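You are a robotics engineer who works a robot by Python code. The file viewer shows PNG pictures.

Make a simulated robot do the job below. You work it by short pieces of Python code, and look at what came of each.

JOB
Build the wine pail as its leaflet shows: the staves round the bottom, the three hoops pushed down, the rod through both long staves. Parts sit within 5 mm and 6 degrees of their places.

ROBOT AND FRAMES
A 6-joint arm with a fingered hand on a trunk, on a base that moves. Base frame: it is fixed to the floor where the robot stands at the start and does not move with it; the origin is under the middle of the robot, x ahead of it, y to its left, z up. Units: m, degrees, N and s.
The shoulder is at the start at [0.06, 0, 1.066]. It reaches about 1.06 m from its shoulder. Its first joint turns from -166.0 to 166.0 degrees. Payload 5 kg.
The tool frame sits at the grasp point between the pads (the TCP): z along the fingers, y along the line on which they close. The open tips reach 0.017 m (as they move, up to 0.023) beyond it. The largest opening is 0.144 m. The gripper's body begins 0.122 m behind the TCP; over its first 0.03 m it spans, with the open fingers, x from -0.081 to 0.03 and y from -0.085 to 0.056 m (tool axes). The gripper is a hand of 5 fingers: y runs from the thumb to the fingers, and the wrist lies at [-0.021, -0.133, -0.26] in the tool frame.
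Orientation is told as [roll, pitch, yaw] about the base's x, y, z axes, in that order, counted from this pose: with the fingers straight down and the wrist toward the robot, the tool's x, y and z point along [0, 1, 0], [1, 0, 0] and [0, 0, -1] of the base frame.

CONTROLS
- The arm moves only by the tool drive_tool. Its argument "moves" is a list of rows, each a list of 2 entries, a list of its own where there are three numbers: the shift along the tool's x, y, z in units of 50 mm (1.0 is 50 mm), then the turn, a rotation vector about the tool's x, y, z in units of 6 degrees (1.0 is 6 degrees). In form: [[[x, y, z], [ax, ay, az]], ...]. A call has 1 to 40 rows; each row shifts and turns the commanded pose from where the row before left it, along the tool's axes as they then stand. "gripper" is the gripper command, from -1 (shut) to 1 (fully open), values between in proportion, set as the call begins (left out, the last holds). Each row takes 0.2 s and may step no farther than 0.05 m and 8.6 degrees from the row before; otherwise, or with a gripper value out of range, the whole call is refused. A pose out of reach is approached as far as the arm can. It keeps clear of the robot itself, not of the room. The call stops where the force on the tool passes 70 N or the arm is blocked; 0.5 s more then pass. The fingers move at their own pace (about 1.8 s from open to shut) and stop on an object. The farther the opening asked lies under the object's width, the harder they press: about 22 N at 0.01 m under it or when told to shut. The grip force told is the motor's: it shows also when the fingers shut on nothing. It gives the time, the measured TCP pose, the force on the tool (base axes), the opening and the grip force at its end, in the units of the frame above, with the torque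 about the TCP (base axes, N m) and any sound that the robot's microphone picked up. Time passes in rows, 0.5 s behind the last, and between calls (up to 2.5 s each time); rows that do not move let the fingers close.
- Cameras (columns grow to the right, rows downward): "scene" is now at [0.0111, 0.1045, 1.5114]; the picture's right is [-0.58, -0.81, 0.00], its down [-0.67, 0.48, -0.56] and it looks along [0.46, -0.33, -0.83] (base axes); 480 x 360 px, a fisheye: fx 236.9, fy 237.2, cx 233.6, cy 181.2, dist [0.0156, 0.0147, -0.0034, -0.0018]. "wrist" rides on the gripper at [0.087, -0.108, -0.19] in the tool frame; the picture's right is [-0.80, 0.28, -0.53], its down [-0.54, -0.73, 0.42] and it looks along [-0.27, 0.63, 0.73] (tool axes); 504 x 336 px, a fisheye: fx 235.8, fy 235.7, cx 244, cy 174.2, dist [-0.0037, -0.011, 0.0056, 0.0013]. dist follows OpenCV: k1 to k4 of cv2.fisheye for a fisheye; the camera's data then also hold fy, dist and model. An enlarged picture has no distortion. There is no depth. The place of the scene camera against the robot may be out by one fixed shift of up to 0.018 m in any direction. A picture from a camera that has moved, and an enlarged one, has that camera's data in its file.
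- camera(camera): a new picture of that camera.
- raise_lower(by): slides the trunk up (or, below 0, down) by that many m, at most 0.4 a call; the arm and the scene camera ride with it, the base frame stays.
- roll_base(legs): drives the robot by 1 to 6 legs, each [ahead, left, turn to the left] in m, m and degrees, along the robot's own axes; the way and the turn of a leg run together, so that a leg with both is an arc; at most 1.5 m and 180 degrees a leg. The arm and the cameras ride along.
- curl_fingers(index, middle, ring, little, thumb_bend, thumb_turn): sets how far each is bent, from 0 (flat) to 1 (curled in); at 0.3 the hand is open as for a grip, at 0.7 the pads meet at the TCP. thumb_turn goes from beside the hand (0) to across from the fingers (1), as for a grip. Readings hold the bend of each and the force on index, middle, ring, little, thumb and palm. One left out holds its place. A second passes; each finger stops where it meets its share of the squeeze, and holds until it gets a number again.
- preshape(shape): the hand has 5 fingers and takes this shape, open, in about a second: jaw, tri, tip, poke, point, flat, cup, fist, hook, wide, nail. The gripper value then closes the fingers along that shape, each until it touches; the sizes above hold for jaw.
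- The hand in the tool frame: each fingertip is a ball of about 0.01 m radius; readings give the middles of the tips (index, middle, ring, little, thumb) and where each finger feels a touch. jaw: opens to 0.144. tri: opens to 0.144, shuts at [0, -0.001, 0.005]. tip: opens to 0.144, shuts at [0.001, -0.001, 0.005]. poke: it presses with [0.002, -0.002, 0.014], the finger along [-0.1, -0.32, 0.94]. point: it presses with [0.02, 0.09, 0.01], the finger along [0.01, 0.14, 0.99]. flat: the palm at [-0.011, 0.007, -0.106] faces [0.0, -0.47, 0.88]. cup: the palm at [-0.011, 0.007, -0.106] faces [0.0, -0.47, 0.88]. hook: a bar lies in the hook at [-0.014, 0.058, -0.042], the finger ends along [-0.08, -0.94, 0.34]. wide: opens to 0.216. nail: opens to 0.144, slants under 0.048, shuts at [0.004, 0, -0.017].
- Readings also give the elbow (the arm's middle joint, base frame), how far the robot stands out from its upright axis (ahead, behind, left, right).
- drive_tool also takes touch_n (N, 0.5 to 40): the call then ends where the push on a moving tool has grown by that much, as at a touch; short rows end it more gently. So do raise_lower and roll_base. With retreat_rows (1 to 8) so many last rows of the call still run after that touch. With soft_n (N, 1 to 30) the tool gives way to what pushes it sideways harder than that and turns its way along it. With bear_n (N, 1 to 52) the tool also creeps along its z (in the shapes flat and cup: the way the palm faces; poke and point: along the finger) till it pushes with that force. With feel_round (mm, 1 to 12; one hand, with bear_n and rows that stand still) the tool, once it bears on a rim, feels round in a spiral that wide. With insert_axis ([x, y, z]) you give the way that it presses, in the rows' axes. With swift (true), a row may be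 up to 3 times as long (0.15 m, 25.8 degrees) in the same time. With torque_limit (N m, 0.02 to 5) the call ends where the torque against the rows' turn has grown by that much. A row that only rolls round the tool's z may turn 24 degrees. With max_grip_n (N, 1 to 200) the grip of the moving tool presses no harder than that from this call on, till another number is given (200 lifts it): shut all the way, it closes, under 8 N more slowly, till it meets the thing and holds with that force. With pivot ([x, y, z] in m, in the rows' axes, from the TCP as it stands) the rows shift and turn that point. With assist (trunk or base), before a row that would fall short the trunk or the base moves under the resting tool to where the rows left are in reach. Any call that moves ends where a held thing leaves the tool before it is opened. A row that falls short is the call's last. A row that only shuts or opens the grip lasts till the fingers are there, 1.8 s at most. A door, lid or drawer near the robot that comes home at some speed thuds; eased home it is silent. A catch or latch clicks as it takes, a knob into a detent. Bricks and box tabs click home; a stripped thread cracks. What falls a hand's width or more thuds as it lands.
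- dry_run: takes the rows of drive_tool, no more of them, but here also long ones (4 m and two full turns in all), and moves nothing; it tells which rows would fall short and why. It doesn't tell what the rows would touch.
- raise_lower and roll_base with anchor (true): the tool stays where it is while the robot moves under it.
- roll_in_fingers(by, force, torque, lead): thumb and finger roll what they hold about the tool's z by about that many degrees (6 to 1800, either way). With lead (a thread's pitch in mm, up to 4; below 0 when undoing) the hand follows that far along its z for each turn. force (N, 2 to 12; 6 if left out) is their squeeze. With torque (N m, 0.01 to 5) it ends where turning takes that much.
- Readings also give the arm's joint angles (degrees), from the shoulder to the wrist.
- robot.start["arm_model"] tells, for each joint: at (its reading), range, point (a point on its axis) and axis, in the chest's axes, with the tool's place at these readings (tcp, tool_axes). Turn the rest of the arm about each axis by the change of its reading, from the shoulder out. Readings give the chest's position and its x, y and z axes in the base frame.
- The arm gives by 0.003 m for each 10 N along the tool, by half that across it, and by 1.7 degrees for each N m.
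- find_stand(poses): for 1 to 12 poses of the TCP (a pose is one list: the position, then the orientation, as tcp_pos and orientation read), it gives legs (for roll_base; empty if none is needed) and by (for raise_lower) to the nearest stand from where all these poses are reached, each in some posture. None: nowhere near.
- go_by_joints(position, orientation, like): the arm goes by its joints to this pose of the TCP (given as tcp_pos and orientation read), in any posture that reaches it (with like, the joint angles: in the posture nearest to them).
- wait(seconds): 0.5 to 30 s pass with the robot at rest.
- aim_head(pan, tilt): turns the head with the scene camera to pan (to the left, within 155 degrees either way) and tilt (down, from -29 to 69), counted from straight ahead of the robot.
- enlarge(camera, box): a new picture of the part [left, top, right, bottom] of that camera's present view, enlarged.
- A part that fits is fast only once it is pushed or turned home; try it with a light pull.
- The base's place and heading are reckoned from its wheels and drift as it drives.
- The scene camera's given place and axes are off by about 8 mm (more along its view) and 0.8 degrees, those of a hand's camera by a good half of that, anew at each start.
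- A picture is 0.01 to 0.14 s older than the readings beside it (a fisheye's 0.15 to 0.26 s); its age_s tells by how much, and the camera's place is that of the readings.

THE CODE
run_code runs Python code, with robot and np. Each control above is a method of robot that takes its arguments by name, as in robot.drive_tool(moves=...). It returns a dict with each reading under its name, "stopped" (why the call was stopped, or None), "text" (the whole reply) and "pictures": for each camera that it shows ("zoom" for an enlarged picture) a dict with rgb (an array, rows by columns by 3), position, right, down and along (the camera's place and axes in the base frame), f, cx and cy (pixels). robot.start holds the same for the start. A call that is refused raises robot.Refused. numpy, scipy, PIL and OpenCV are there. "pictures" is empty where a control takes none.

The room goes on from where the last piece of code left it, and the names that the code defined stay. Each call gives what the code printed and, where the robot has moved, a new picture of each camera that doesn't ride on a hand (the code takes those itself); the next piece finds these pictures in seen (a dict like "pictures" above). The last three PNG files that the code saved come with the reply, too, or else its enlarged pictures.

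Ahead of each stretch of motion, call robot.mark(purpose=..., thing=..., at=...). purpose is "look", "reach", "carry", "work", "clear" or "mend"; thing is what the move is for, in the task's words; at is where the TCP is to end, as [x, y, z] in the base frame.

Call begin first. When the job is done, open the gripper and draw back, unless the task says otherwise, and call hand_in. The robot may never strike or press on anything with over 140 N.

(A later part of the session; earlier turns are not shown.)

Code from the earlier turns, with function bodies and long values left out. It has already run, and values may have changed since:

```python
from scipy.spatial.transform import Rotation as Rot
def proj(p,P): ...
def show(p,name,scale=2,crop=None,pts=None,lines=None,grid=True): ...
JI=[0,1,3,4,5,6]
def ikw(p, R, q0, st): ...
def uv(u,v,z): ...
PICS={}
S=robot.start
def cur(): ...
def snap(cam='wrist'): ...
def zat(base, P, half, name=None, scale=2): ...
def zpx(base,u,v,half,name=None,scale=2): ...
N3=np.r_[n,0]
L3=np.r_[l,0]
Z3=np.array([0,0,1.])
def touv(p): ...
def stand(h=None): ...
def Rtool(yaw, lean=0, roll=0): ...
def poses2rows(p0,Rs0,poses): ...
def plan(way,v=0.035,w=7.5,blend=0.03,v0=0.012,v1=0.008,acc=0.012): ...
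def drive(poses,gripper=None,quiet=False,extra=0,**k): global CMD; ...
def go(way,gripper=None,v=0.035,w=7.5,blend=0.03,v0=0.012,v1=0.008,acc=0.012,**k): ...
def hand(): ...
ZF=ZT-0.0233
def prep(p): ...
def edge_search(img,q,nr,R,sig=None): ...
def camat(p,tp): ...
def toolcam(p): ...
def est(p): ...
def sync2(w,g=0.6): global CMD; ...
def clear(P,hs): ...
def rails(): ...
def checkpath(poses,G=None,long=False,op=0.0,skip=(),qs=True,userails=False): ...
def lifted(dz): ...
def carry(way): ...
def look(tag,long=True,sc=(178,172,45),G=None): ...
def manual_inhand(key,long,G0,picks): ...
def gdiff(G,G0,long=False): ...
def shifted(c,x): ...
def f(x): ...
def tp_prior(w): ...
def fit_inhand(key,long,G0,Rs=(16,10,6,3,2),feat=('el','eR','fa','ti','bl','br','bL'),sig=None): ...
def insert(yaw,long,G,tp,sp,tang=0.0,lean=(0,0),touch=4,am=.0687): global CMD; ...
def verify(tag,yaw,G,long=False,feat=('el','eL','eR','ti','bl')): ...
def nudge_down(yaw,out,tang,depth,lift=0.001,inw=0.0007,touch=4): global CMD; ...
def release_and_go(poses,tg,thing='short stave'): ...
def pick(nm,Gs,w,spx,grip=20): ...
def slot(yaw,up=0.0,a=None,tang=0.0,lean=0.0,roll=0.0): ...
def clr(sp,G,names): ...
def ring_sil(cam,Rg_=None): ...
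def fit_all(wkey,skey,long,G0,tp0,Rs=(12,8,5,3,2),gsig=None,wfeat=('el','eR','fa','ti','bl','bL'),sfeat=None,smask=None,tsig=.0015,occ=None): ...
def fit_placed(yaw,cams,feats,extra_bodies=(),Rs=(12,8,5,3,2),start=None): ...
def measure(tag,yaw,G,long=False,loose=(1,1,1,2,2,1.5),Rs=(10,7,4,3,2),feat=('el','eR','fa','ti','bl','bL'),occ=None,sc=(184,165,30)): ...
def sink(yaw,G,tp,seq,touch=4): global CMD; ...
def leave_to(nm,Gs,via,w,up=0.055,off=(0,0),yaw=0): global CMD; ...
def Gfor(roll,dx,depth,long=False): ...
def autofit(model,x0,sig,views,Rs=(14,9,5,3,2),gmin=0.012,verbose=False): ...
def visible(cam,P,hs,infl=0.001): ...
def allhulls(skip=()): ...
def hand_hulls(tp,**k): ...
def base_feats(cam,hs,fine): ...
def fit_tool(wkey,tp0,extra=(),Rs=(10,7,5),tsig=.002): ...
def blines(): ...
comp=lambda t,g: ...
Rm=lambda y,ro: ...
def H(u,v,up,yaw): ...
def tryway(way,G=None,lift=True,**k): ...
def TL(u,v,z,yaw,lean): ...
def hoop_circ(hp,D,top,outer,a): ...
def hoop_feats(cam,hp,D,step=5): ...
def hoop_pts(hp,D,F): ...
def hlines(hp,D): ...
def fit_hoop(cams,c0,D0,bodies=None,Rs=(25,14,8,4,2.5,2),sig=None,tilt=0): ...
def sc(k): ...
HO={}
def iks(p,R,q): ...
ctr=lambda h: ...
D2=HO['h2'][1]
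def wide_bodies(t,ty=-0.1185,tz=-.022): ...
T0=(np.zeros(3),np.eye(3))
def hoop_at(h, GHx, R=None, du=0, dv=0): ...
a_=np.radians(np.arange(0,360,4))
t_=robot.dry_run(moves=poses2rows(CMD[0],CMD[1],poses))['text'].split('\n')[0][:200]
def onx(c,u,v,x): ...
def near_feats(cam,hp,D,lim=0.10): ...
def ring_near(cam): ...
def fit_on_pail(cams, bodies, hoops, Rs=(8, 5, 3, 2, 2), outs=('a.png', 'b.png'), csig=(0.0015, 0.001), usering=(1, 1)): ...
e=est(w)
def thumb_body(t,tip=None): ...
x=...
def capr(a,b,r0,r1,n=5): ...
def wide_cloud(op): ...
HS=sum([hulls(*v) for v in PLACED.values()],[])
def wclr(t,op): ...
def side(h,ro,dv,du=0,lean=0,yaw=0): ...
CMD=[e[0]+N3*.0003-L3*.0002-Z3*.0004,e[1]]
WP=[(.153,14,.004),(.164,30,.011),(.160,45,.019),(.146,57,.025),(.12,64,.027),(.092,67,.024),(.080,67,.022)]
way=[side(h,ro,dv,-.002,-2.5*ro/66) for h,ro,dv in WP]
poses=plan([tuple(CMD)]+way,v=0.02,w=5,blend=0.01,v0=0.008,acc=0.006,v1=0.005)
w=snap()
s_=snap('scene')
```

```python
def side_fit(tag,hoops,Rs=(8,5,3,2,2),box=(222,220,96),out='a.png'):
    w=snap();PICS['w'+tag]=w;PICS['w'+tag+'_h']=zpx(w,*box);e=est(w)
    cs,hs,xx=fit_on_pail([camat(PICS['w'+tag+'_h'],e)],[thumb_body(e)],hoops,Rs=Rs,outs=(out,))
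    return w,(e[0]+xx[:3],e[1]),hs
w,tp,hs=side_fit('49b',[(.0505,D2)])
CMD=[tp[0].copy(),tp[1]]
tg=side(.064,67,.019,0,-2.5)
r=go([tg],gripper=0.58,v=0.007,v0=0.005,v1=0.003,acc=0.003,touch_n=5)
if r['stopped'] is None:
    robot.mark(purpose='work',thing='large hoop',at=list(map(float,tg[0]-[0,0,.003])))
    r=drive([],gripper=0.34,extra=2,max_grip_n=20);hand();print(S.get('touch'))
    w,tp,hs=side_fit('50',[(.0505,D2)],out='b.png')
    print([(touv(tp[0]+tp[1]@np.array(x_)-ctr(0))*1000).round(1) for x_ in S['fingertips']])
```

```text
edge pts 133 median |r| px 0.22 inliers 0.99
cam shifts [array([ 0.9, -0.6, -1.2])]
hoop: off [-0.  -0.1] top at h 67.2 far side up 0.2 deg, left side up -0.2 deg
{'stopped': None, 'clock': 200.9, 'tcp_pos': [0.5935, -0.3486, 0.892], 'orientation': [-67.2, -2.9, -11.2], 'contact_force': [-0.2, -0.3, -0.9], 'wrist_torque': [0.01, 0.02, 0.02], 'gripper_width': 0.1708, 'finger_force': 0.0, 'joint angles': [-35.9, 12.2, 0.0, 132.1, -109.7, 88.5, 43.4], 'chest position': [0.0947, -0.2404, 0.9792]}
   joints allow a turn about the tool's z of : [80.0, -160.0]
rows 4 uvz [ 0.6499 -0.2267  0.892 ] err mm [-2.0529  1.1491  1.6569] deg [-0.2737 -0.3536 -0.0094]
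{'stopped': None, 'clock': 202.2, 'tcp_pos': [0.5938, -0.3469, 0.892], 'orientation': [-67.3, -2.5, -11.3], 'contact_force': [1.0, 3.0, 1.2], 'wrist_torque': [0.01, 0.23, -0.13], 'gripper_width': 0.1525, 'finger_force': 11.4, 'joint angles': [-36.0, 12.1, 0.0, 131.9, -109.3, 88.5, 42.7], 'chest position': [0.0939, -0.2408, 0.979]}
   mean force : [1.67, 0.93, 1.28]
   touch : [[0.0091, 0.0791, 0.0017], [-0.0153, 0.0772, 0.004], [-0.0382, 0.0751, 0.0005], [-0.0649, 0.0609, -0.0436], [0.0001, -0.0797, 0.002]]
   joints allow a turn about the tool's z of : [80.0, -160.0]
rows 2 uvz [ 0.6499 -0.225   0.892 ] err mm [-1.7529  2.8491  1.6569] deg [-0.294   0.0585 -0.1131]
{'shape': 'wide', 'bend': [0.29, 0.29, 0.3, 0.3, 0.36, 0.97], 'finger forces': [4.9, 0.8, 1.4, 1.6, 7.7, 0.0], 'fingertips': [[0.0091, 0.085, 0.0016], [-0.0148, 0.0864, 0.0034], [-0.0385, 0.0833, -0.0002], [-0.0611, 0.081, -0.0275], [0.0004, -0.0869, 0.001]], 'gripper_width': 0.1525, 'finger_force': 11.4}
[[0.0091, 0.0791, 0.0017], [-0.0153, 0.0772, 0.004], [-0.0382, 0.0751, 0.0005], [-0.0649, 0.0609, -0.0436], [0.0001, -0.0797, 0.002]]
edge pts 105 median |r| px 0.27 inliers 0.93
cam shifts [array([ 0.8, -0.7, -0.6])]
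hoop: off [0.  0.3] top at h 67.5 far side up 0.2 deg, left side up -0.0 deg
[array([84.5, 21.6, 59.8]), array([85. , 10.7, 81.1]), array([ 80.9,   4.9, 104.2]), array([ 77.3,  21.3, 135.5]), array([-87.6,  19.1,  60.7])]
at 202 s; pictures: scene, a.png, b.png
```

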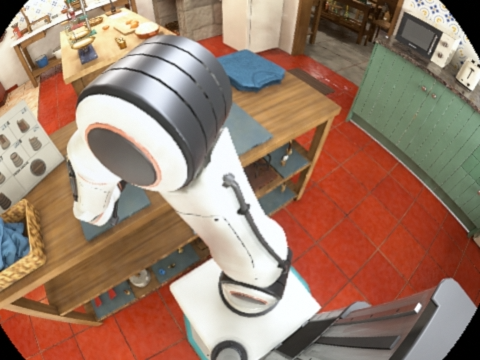

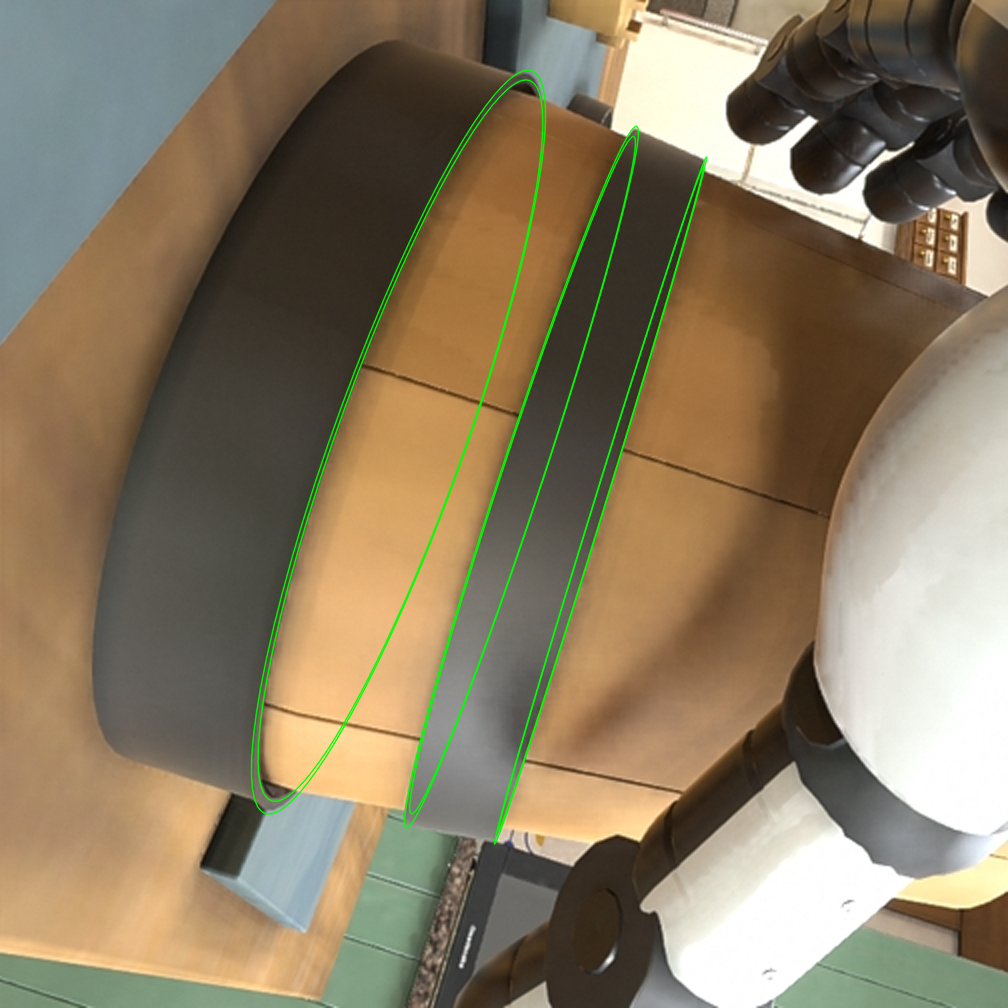

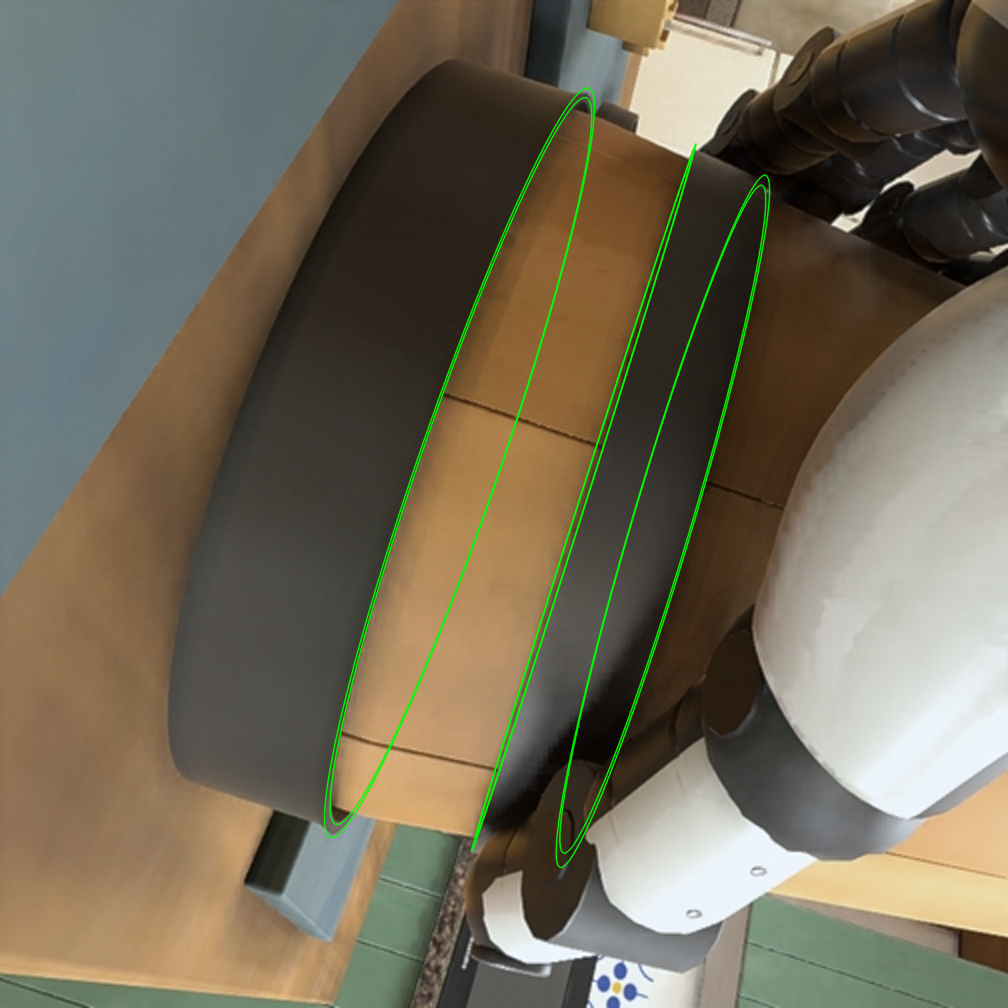

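```python
p0,R0_=CMD[0].copy(),CMD[1]
poses=[(p0-Z3*0.0012*i,R0_) for i in range(1,8)]
r=drive(poses,gripper=0.30,touch_n=7);hand()
w,tp,hs=side_fit('51',[(.0497,D2)],Rs=(5,3,2,2))
print([(touv(tp[0]+tp[1]@np.array(x_)-ctr(0))*1000).round(1) for x_ in S['fingertips']]);print(r['text'][:200])
```

```text
{'stopped': "stopped in row 5: the force on the tool changed by as much as was asked; the commanded pose now lies on the row's line, as far along as the tool got", 'clock': 203.7, 'tcp_pos': [0.5943, -0.3461, 0.8924], 'orientation': [-67.3, -2.5, -11.4], 'contact_force': [-1.4, 2.0, 4.0], 'wrist_torque': [0.03, 0.27, -0.1], 'gripper_width': 0.1513, 'finger_force': 20.0, 'joint angles': [-36.0, 12.5, 0.0, 131.6, -109.2, 88.6, 42.6], 'chest position': [0.0936, -0.2408, 0.979]}
   touch : [[0.008, 0.0783, 0.0027], [-0.016, 0.0758, 0.0039], [-0.0385, 0.0752, 0.0013], [-0.0647, 0.0608, -0.0433], [-0.0007, -0.0793, 0.0027]]
   joints allow a turn about the tool's z of : [80.0, -160.0]
   stopped in row 5 : the force on the tool changed by as much as was asked; the commanded pose now lies on the row's line, as far along as the tool got
rows 7 uvz [ 0.6502 -0.2241  0.8924] err mm [0. 0. 0.] deg [0. 0. 0.]
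{'shape': 'wide', 'bend': [0.3, 0.29, 0.3, 0.3, 0.35, 0.97], 'finger forces': [10.0, 2.6, 2.2, 1.1, 17.8, 0.1], 'fingertips': [[0.0081, 0.0862, 0.0012], [-0.0159, 0.0851, 0.0027], [-0.0388, 0.0839, 0.0], [-0.0611, 0.081, -0.0275], [-0.0002, -0.0861, 0.0014]], 'gripper_width': 0.1513, 'finger_force': 20.0}
edge pts 112 median |r| px 0.45 inliers 0.87
cam shifts [array([ 1. , -0.6, -1.3])]
hoop: off [-0.   0.2] top at h 68.2 far side up 0.7 deg, left side up -0.8 deg
[array([86.1, 22.4, 60.1]), array([84.1, 11.8, 81.6]), array([ 81.9,   5.5, 103.7]), array([ 77.8,  22.2, 134.8]), array([-86.3,  19.7,  60.4])]
clock: 203.7
tcp_pos: [0.5943, -0.3461, 0.8924]
orientation: [-67.3, -2.5, -11.4]
contact_force: [-1.4, 2.0, 4.0]
wrist_torque: [0.03, 0.27, -0.1]
gripper_width: 0.1513
finger_force: 20.0
shape: wide
at 204 s; pictures: scene, a.png
```

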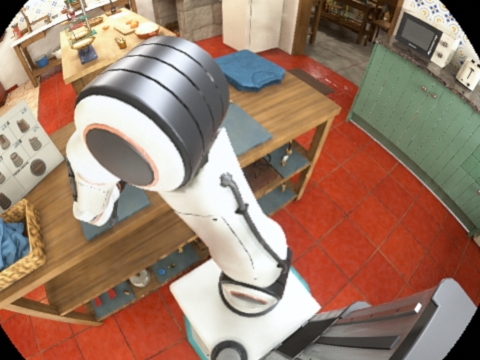

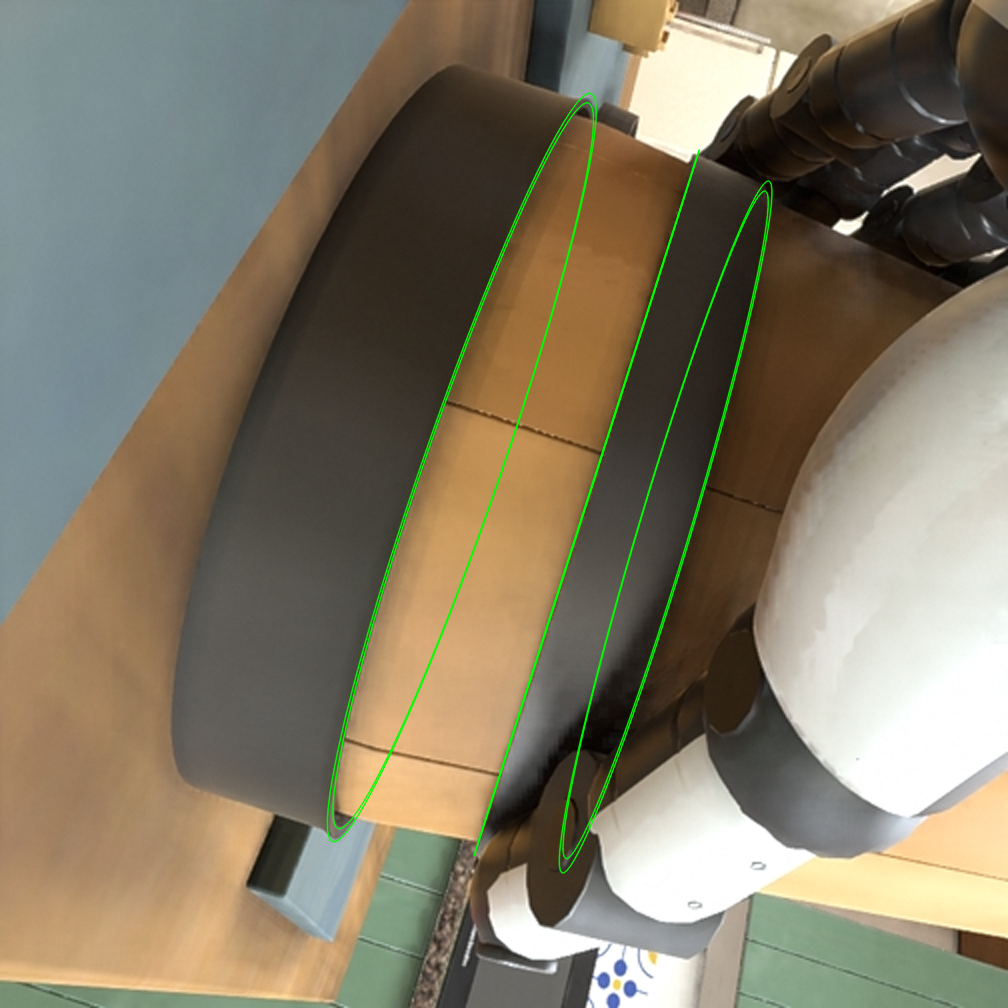

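```python
def gap_meas(key,tp,hbot,D,ref=None,angs=range(95,156,5)):
    # heights of the hoop's lower edge over the ring's top edge (or another hoop's top), on the side toward the camera
    c=camat(PICS[key],tp);img=prep(PICS[key]);out=[]
    for a in angs:
        d=np.cos(np.radians(a))*N3+np.sin(np.radians(a))*L3;res=[]
        r0,h0=(0.0872 if c['position'][2]<ZF+.0223 else 0.0849,.0223) if ref is None else ref
        for r_,h_ in ((r0,h0),(D['ri']+D['t']+D['H']*D['ta'],hbot)):
            q=proj(c,ctr(h_)+d*r_);q2=proj(c,ctr(h_+.001)+d*r_);v=q2-q;sc_=np.linalg.norm(v)
            t,g=edge_search(img,q,v/sc_,6);res.append(h_*1000+t[0]/sc_)
        out.append(res[1]-res[0]+h0*1000+D['H']*1000)
    return np.round(out,1)
print(gap_meas('w51_h',tp,.0497,D2))
tp51=tp
p0,R0_=CMD[0].copy(),CMD[1]
poses=[(p0-Z3*0.0015*i,R0_) for i in range(1,9)]
r=drive(poses,touch_n=13);hand()
w,tp,hs=side_fit('52',[(.0497,D2)],Rs=(5,3,2,2))
print(gap_meas('w52_h',tp,.0497,D2))
print([(touv(tp[0]+tp[1]@np.array(x_)-ctr(0))*1000).round(1) for x_ in S['fingertips']]);print(r['text'][:200])
```

```text
[66.5 66.6 66.7 66.6 67.1 66.7 67.2 67.1 67.1 67.1 67.  67.  67. ]
{'stopped': "stopped in row 7: the force on the tool changed by as much as was asked; the commanded pose now lies on the row's line, as far along as the tool got", 'clock': 205.6, 'tcp_pos': [0.5944, -0.3464, 0.8905], 'orientation': [-67.5, -2.4, -11.6], 'contact_force': [-0.7, 2.9, 4.9], 'wrist_torque': [-0.02, 0.3, 0.06], 'gripper_width': 0.1512, 'finger_force': 20.3, 'joint angles': [-36.1, 13.0, 0.0, 131.4, -109.4, 89.0, 42.9], 'chest position': [0.0936, -0.2408, 0.9789]}
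   touch : [[0.0067, 0.0778, 0.003], [-0.0158, 0.0764, 0.0041], [-0.0397, 0.0753, 0.0012], [-0.0636, 0.0611, -0.0426], [-0.0033, -0.0789, 0.0031]]
   joints allow a turn about the tool's z of : [80.0, -160.0]
   stopped in row 7 : the force on the tool changed by as much as was asked; the commanded pose now lies on the row's line, as far along as the tool got
rows 8 uvz [ 0.6504 -0.2243  0.8905] err mm [0. 0. 0.] deg [0. 0. 0.]
{'shape': 'wide', 'bend': [0.29, 0.29, 0.3, 0.3, 0.35, 0.98], 'finger forces': [9.3, 3.5, 2.9, 3.6, 19.4, 0.0], 'fingertips': [[0.0067, 0.0858, 0.0019], [-0.0159, 0.0851, 0.0027], [-0.0388, 0.0839, 0.0], [-0.0611, 0.081, -0.0275], [-0.0031, -0.0855, 0.001]], 'gripper_width': 0.1512, 'finger_force': 20.3}
edge pts 117 median |r| px 0.48 inliers 0.86
cam shifts [array([ 1.6, -0.7, -1.2])]
hoop: off [-0.1  0.2] top at h 67.5 far side up 0.2 deg, left side up -0.8 deg
[66.2 66.4 66.5 66.3 66.4 66.4 66.3 66.9 66.9 66.9 66.8 66.8 66.9]
[array([85.8, 21.5, 59.3]), array([84.2, 12.2, 79.8]), array([ 82. ,   5.9, 101.9]), array([ 77.9,  22.8, 132.9]), array([-85.8,  19.8,  61.4])]
clock: 205.6
tcp_pos: [0.5944, -0.3464, 0.8905]
orientation: [-67.5, -2.4, -11.6]
contact_force: [-0.7, 2.9, 4.9]
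wrist_torque: [-0.02, 0.3, 0.06]
gripper_width: 0.1512
finger_force: 20.3
shape: wide
at 206 s; pictures: scene, a.png
```

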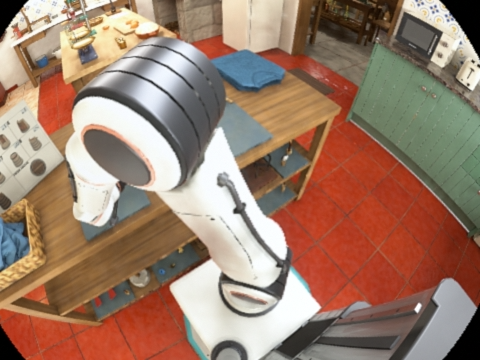

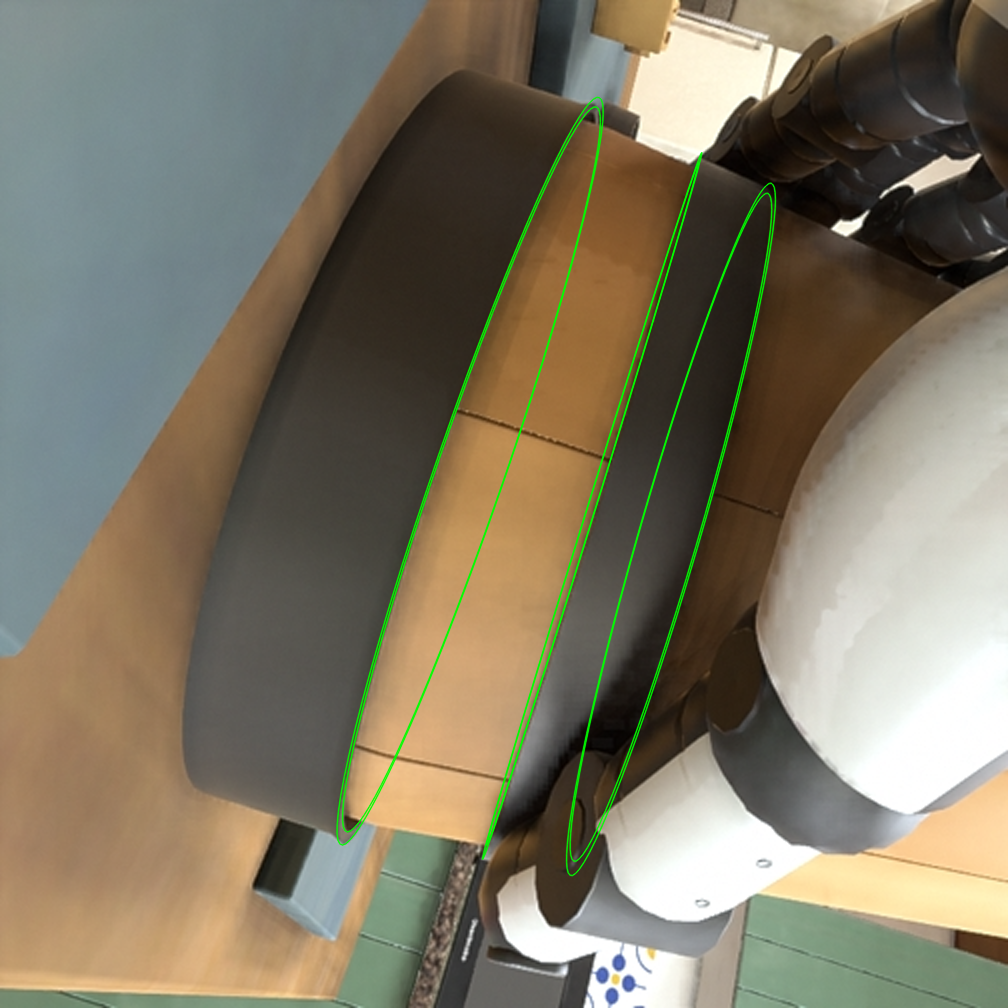

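```python
CMD=[tp[0].copy(),tp[1]];p0,R0_=CMD[0].copy(),CMD[1]
c1=HO['h1'][0][0];D1=HO['h1'][1];R1=Rtool(-55,0,6)
hov=(c1+Rtool(-55)[:,0]*0.002+[0,0,0.05],R1)
way=[(p0+L3*.025+Z3*.012,R0_),(p0+L3*.085+Z3*.035,Rtool(-2,-2,58)),(uv(.675,-.07,.945),Rtool(-22,-1,34)),(hov[0]+Z3*.035-L3*.01,Rtool(-52,0,9)),hov]
poses=plan([tuple(CMD)]+way,v=0.03,w=6.5,blend=0.02,v0=0.008,acc=0.007,v1=0.006)
for t in poses:
    o=wclr(t,.19);print(touv(t[0]),min((v,k) for k,v in o.items() if k!='zmin'),o['zmin'])
q=np.array(S['joint angles']);Q=[]
for t in poses:q,_e=ikw(*t,q,stand());Q.append(q[JI])
print(np.round(Q[::3]),np.abs(np.diff(Q,axis=0)).max(0).round())
print(robot.dry_run(moves=poses2rows(CMD[0],CMD[1],poses))['text'].split('\n')[0][:200])
```

```text
[ 0.6519 -0.2179  0.8924] (20, 'palm') 0.853
[ 0.6519 -0.2043  0.8986] (27, 'ring') 0.861
[ 0.6519 -0.184   0.9071] (34, 'ring') 0.877
[ 0.6519 -0.1569  0.9174] (43, 'ring') 0.903
[ 0.6545 -0.1322  0.9263] (51, 'ring') 0.919
[ 0.6594 -0.1174  0.9307] (54, 'ring') 0.924
[ 0.6643 -0.1026  0.9352] (58, 'ring') 0.93
[ 0.6691 -0.0879  0.9396] (60, 'ring') 0.936
[ 0.6741 -0.073   0.9436] (65, 'lit') 0.941
[ 0.6799 -0.0585  0.9411] (64, 'lit') 0.94
[ 0.686  -0.0443  0.9362] (66, 'lit') 0.935
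[ 0.6921 -0.0301  0.9314] (72, 'lit') 0.93
[ 0.6982 -0.0158  0.9265] (79, 'lit') 0.926
[ 0.7043 -0.0016  0.9216] (83, 'lit') 0.922
[0.7096 0.0113 0.9158] (87, 'lit') 0.917
[0.7113 0.0196 0.8992] (87, 'lit') 0.9
[0.7113 0.0232 0.8868] (80, 'lit') 0.888
[0.7113 0.0249 0.881 ] (79, 'lit') 0.882
[[ -37.   13.  130. -109.   90.   42.]
 [ -42.   11.  123. -100.   91.   36.]
 [ -41.   12.  110.  -87.   92.   36.]
 [ -39.   15.  100.  -77.   95.   42.]
 [ -39.   20.   93.  -71.   96.   57.]
 [ -39.   23.   90.  -66.   94.   73.]] [2. 2. 4. 5. 2. 6.]
every row is in reach
at 206 s; pictures: scene
```

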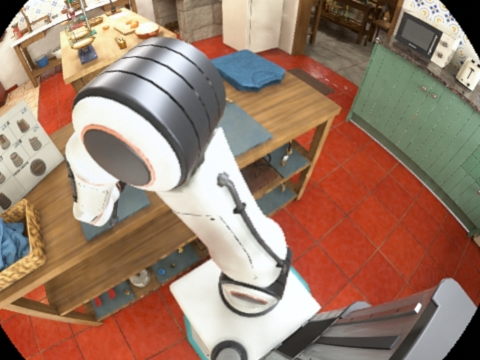

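```python
robot.mark(purpose='clear',thing='large hoop',at=list(map(float,p0+L3*.085+Z3*.035)))
drive([],gripper=0.72,extra=2,quiet=True);print(S['contact_force'],S['finger forces'],S['gripper_width'])
robot.mark(purpose='reach',thing='middle hoop',at=list(map(float,c1+[0,0,.0125])))
r=drive(poses,extra=1)
def hoop_look(tag,c,D):
    w=snap();PICS['w'+tag]=w;PICS['w'+tag+'_h']=zpx(w,222,236,76)
    e=est(w);cam=camat(PICS['w'+tag+'_h'],e)
    hp,D_=fit_hoop([cam],c,D,bodies=[thumb_body(e)],Rs=(10,6,4,3,2,2),sig=np.r_[.004,.004,.001,.0005,1e-5,1e-5,1e-5,1e-5,1e-5])
    show(cam,'a.png',lines=hlines(hp,D_));print('tool',touv(e[0]),'hoop in tool',e[1].T@(hp[0]-e[0]));return w,e,hp
w,e,hp=hoop_look('53',c1,D1);show(w,'b.png')
```

```text
[0.8, 1.2, 0.8] [0.0, 0.1, 0.0, 0.0, 0.0, 0.0] 0.1862
{'stopped': None, 'clock': 212.6, 'tcp_pos': [0.6989, -0.1137, 0.8825], 'orientation': [-5.8, 0.0, -65.6], 'contact_force': [0.7, -0.2, 0.0], 'wrist_torque': [0.02, 0.02, 0.03], 'gripper_width': 0.1861, 'finger_force': 0.1, 'joint angles': [-39.4, 23.0, 0.0, 93.1, -64.4, 90.1, 78.6], 'chest position': [0.0942, -0.2407, 0.979]}
   joints allow a turn about the tool's z of : [70.0, -70.0]
rows 19 uvz [0.7077 0.0242 0.8825] err mm [-3.7262  0.0536  1.5   ] deg [ 0.0817 -0.1826  0.6   ]
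edge pts 100 median |r| px 0.25 inliers 0.96
centre uvz [0.7105 0.0242 0.8318] {'ri': np.float64(72.53), 't': np.float64(2.5), 'H': np.float64(17.8), 'ta': np.float64(116.77)}
tool [0.7082 0.0248 0.8817] hoop in tool [0.0065 0.0019 0.0496]
at 213 s; pictures: scene, a.png, b.png
```

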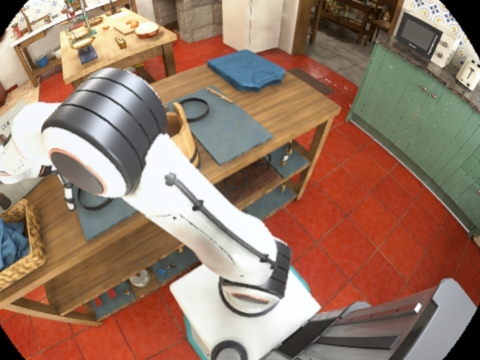

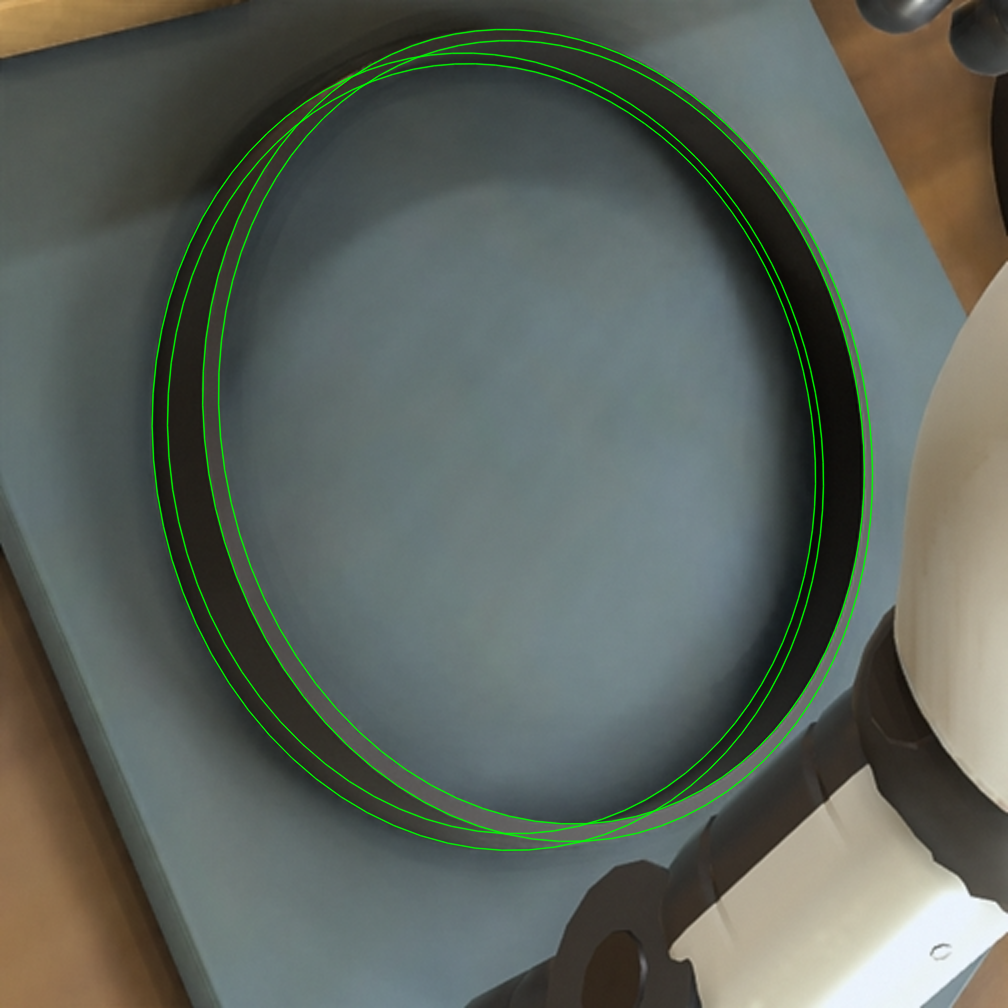

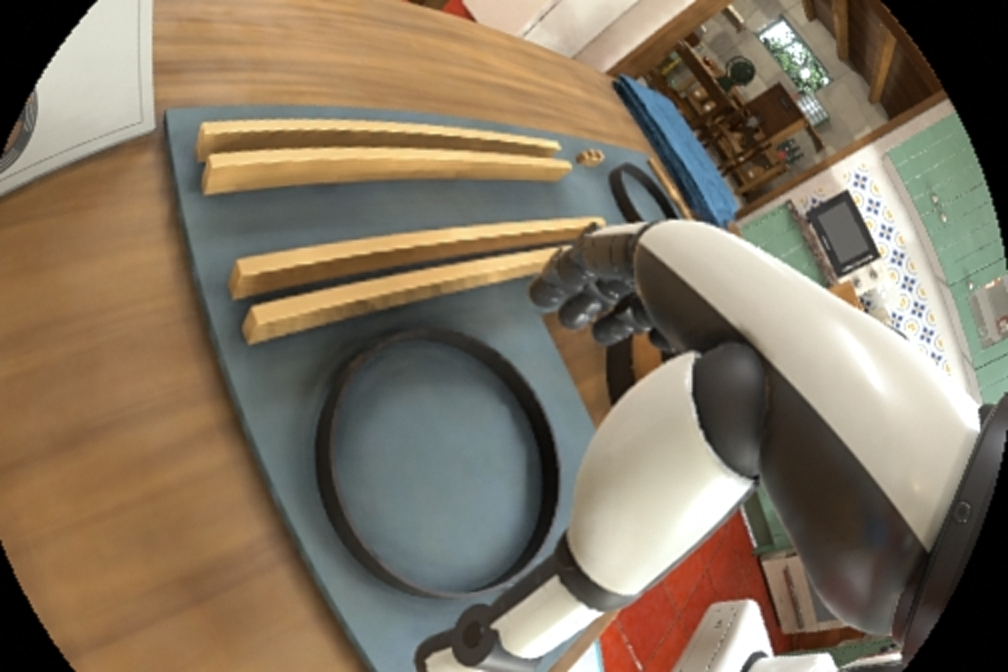

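```python
CMD=[e[0].copy(),e[1]]
tg=(hp[0]+Rtool(-55)[:,0]*0.002+Rtool(-55)[:,1]*0.001+[0,0,0.016],R1)
r=go([tg],gripper=0.56,v=0.014,v0=0.008,v1=0.004,acc=0.006,quiet=True)
r=drive([],gripper=0.29,extra=2,max_grip_n=20);hand();print(S.get('touch'))
def inhand_hoop(tag,g0,D,extra_b=(),box=(236,230,88)):
    w=snap();PICS['w'+tag]=w;PICS['w'+tag+'_h']=zpx(w,*box);c=toolcam(PICS['w'+tag+'_h'])
    g,_=fit_hoop([c],g0,D,bodies=[thumb_body(T0)+list(extra_b)],Rs=(8,6,4,3,2,2),sig=np.r_[.002,.002,.002,1e-5,1e-5,1e-5,1e-5,.03,.03])
    print('in hand',g0[0],g[0],np.degrees(Rot.from_matrix(g[1]@g0[1].T).as_rotvec()));show(c,'a.png',lines=hlines(g,D));return w,g
pp,RR=cur()
w,GH=inhand_hoop('54',(RR.T@(hp[0]-pp),RR.T),D1)
```

```text
{'stopped': None, 'clock': 216.1, 'tcp_pos': [0.7035, -0.1141, 0.8492], 'orientation': [-6.0, 0.5, -66.5], 'contact_force': [0.3, 1.1, 2.7], 'wrist_torque': [0.17, 0.14, -0.04], 'gripper_width': 0.1403, 'finger_force': 6.4, 'joint angles': [-38.8, 26.1, 0.0, 93.4, -63.3, 87.2, 81.9], 'chest position': [0.0941, -0.2406, 0.979]}
   mean force : [0.15, 0.53, 1.81]
   touch : [[0.0074, 0.0755, -0.0019], [-0.0148, 0.0748, 0.0046], None, None, [-0.0009, -0.075, 0.0001]]
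   joints allow a turn about the tool's z of : [80.0, -70.0]
rows 2 uvz [0.7123 0.0247 0.8492] err mm [-0.4238  0.2626  1.4253] deg [ 0.458   0.2006 -0.3   ]
{'shape': 'wide', 'bend': [0.3, 0.3, 0.32, 0.33, 0.33, 0.97], 'finger forces': [6.7, 2.7, 0.0, 0.1, 10.7, 0.1], 'fingertips': [[0.0094, 0.0844, 0.0027], [-0.0155, 0.0829, 0.0044], [-0.0388, 0.0789, 0.0002], [-0.0608, 0.077, -0.0248], [-0.0002, -0.085, 0.0026]], 'gripper_width': 0.1403, 'finger_force': 6.4}
[[0.0074, 0.0755, -0.0019], [-0.0148, 0.0748, 0.0046], None, None, [-0.0009, -0.075, 0.0001]]
edge pts 78 median |r| px 0.20 inliers 0.96
centre uvz [-0.0005  0.0008  0.018 ] {'ri': np.float64(72.62), 't': np.float64(2.5), 'H': np.float64(17.8), 'ta': np.float64(116.77)}
in hand [ 0.0001 -0.0004  0.0175] [-0.0003  0.0009  0.018 ] [0.1822 0.2667 0.    ]
at 216 s; pictures: scene, a.png
```

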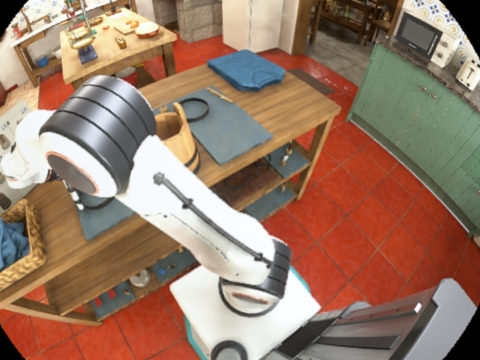

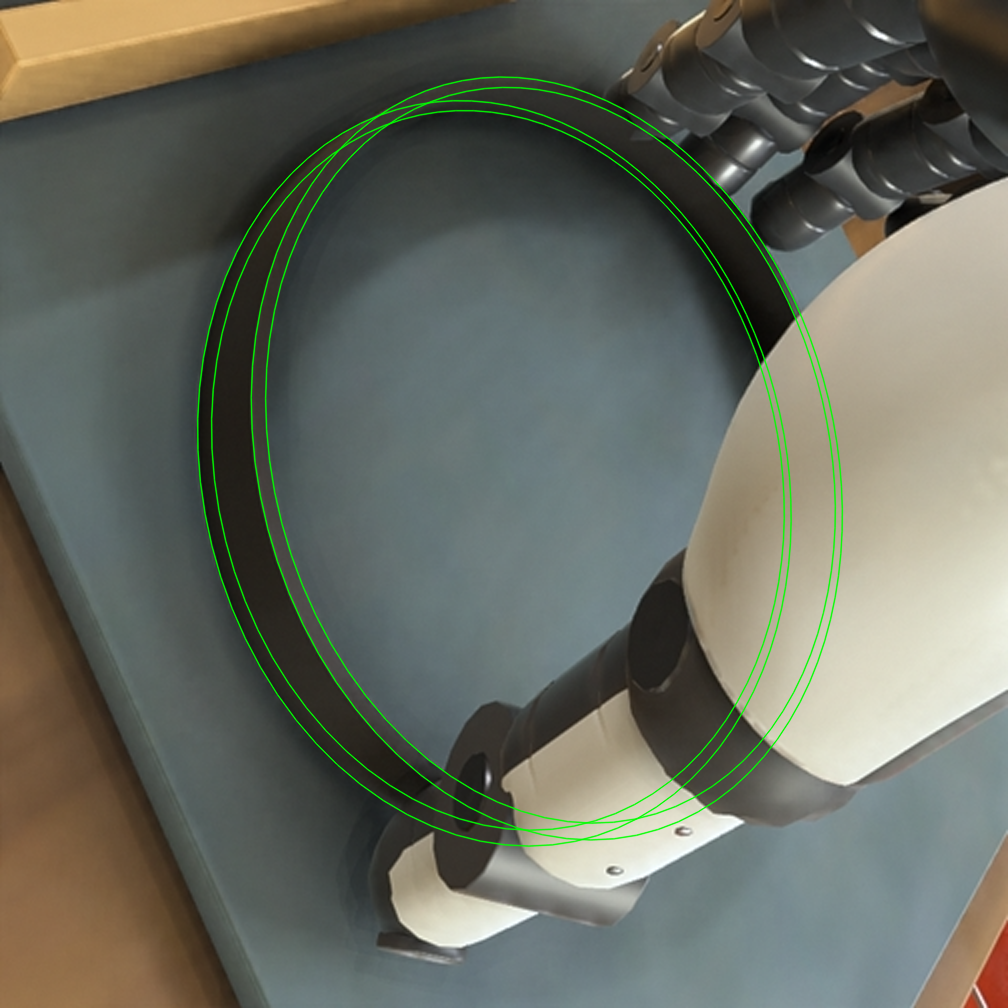

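```python
c=toolcam(PICS['w54_h'])
print('IP',onx(c,472,790,.011),'MCP',onx(c,660,630,.013),'in',onx(c,500,705,.003),onx(c,560,690,.003),onx(c,630,620,.003))
sync2(w);p0=CMD[0].copy();RG=CMD[1]
RH=Rtool(0,0,6)
end=hoop_at(.224,GH,RH)
way=[(p0+[0,0,.03],RG),(p0-L3*.03+[0,0,.15],Rtool(-45,0,6)),(p0-L3*.085-N3*.02+[0,0,.24],Rtool(-30,0,6)),(end[0]+L3*.01+[0,0,.018],Rtool(-1,0,6)),end]
poses=plan([tuple(CMD)]+way,v=0.032,w=6,blend=0.04,v0=0.005,acc=0.006,v1=0.005)
Pc=np.concatenate([hoop_circ(GH,D1,t,o,a_) for t in(0,1) for o in (0,1)])
cl=[round(float(clear(t[0]+Pc@t[1].T,HS))*1000) for t in poses];print(len(poses),cl,[min(v for k,v in wclr(t,.15).items() if k!='zmin') for t in poses])
t_=robot.dry_run(moves=poses2rows(CMD[0],CMD[1],poses))['text'].split('\n')[0][:200];print(t_);assert t_.startswith('every') and min(cl)>9
robot.mark(purpose='carry',thing='middle hoop',at=list(map(float,hoop_at(.115,GH)[0])))
r=drive(poses,extra=1);hand();print(S.get('touch'))
w,GH=inhand_hoop('55',GH,D1)
e=est(w);hw=comp(e,GH);print('hoop',touv(hw[0]-ctr(0)),'tilt',np.degrees(touv(hw[1][:,2])))
s_=snap('scene');PICS['s55']=s_;PICS['s55_p']=zat(s_,ctr(.15),58);show(sc('s55_p'),'b.png',lines=hlines(hw,D1))
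```

```text
IP [ 0.011  -0.076  -0.0215] MCP [ 0.013  -0.0583 -0.0627] in [ 0.003  -0.06   -0.0061] [ 0.003  -0.0589 -0.0242] [ 0.003  -0.0497 -0.039 ]
19 [92, 93, 92, 91, 87, 87, 82, 74, 63, 60, 36, 29, 29, 29, 29, 25, 22, 16, 15] [88, 88, 86, 85, 92, 91, 88, 82, 73, 63, 58, 49, 53, 47, 40, 52, 54, 51, 49]
every row is in reach
{'stopped': 'stopped in row 6: the held thing left the tool; the commanded pose is now the measured one', 'clock': 217.7, 'tcp_pos': [0.7009, -0.121, 0.9069], 'orientation': [-5.9, 0.0, -63.8], 'contact_force': [-0.3, 0.3, 0.6], 'wrist_torque': [0.0, -0.02, 0.01], 'gripper_width': 0.1367, 'finger_force': 0.2, 'joint angles': [-38.7, 20.9, 0.0, 92.4, -65.2, 91.4, 74.3], 'chest position': [0.0942, -0.2406, 0.979]}
   joints allow a turn about the tool's z of : [70.0, -190.0]
   stopped in row 6 : the held thing left the tool; the commanded pose is now the measured one
rows 20 uvz [0.7111 0.0174 0.9069] err mm [0. 0. 0.] deg [0. 0. 0.]
{'shape': 'wide', 'bend': [0.31, 0.31, 0.31, 0.34, 0.32, 0.97], 'finger forces': [0.1, 0.1, 0.0, 0.0, 0.1, 0.1], 'fingertips': [[0.0083, 0.0798, 0.005], [-0.016, 0.0801, 0.0045], [-0.0384, 0.0805, -0.0004], [-0.0608, 0.077, -0.0248], [-0.0001, -0.0802, 0.0026]], 'gripper_width': 0.1367, 'finger_force': 0.2}
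None
edge pts 25 median |r| px 0.31 inliers 0.84
centre uvz [0.0011 0.0006 0.0165] {'ri': np.float64(72.62), 't': np.float64(2.5), 'H': np.float64(17.8), 'ta': np.float64(116.77)}
in hand [-0.0003  0.0009  0.018 ] [0.0012 0.0004 0.0165] [-2.173   1.4447 -0.    ]
hoop [0.0591 0.2639 0.0642] tilt [-2.9383  0.8139 57.2146]
at 218 s; pictures: scene, a.png, b.png
```

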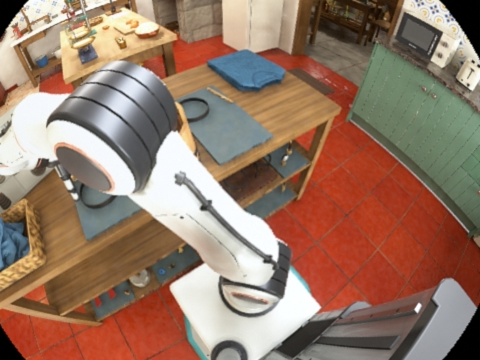

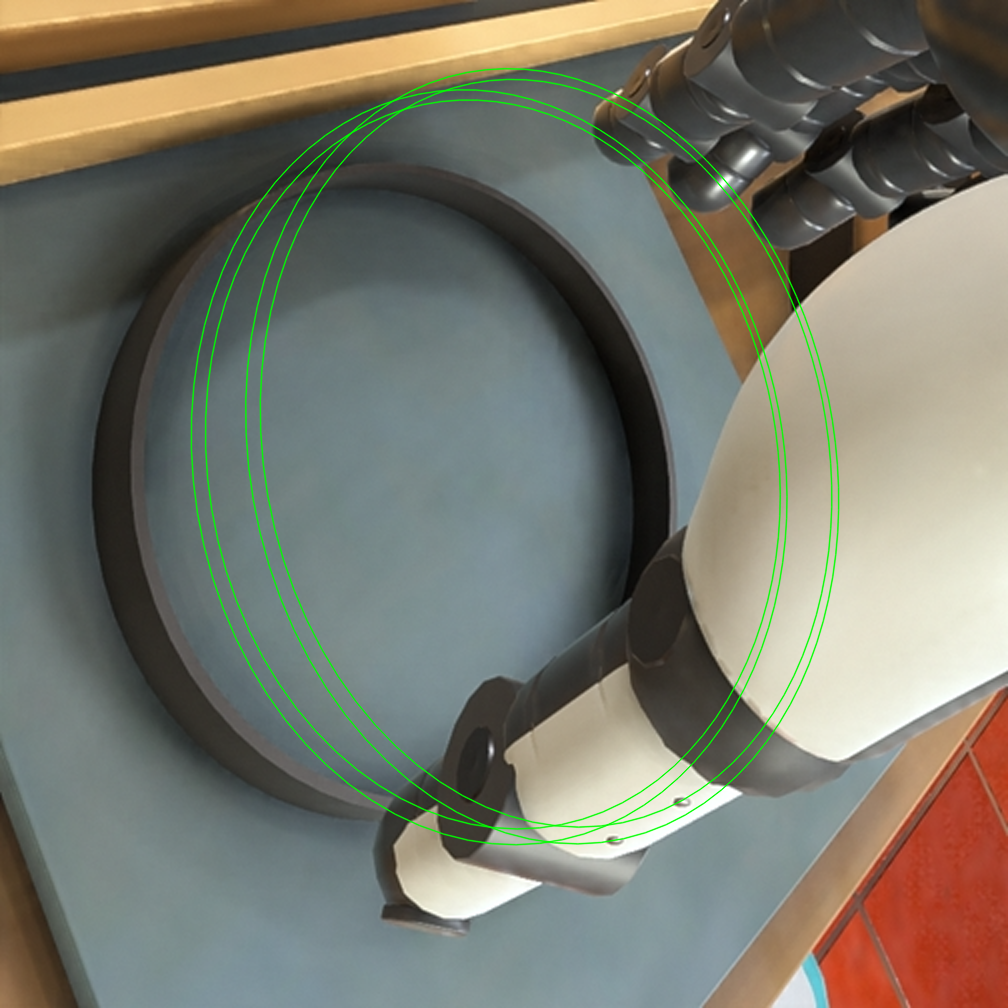

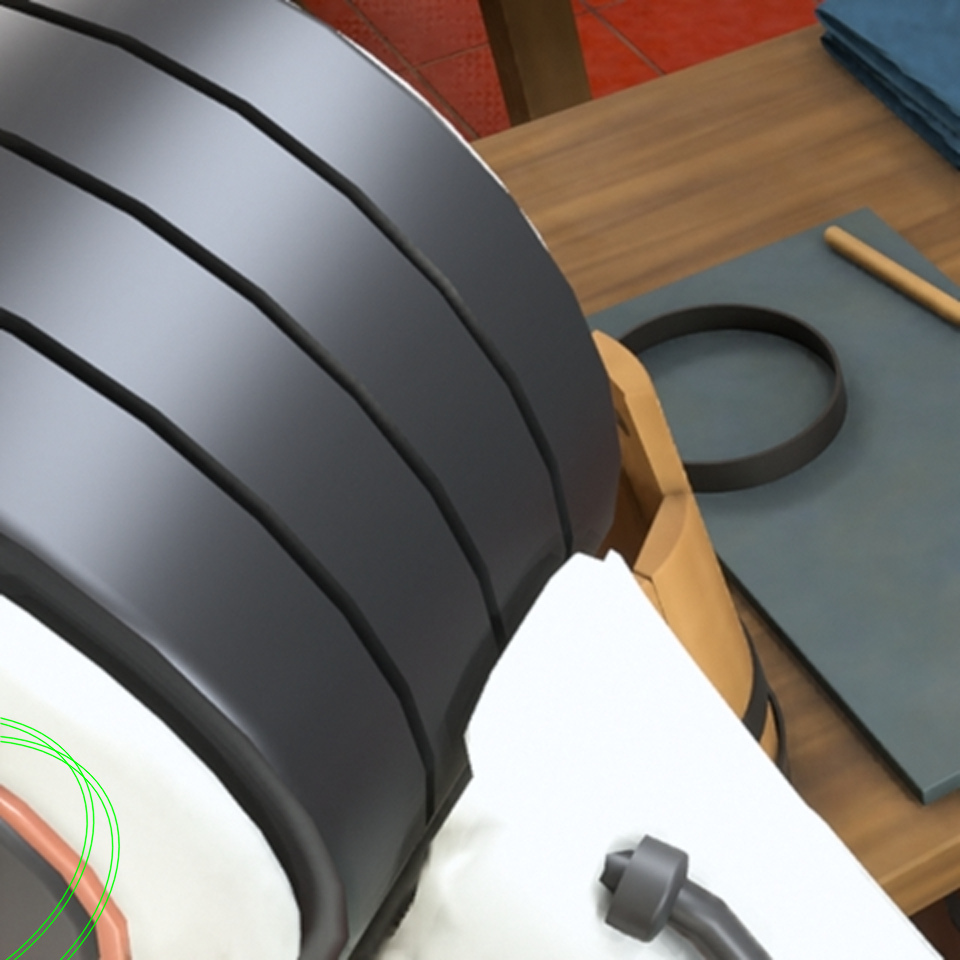

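```python
print(r['text'][-250:],[k for k in r if 'sound' in k or 'hear' in k])
e=est(w);cam=camat(PICS['w55_h'],e)
hp,D_=fit_hoop([cam],hp[0],D1,bodies=[thumb_body(e)],Rs=(14,8,4,3,2,2),sig=np.r_[.004,.004,.001,.0005,1e-5,1e-5,1e-5,1e-5,1e-5])
show(cam,'a.png',lines=hlines(hp,D_));print(touv(e[0]))
```

```text
19]
chest position: [0.0942, -0.2406, 0.979]
chest axes: [[0.98, -0.199, -0.0009], [0.199, 0.98, -0.0013], [0.0011, 0.0011, 1.0]]
head pan, tilt: [-35.8, 55.7]
stopped in row 6: the held thing left the tool; the commanded pose is now the measured one []
edge pts 62 median |r| px 0.59 inliers 0.92
centre uvz [0.7112 0.0215 0.8335] {'ri': np.float64(73.92), 't': np.float64(2.5), 'H': np.float64(17.8), 'ta': np.float64(116.77)}
[0.7114 0.018  0.907 ]
at 218 s; pictures: a.png
```

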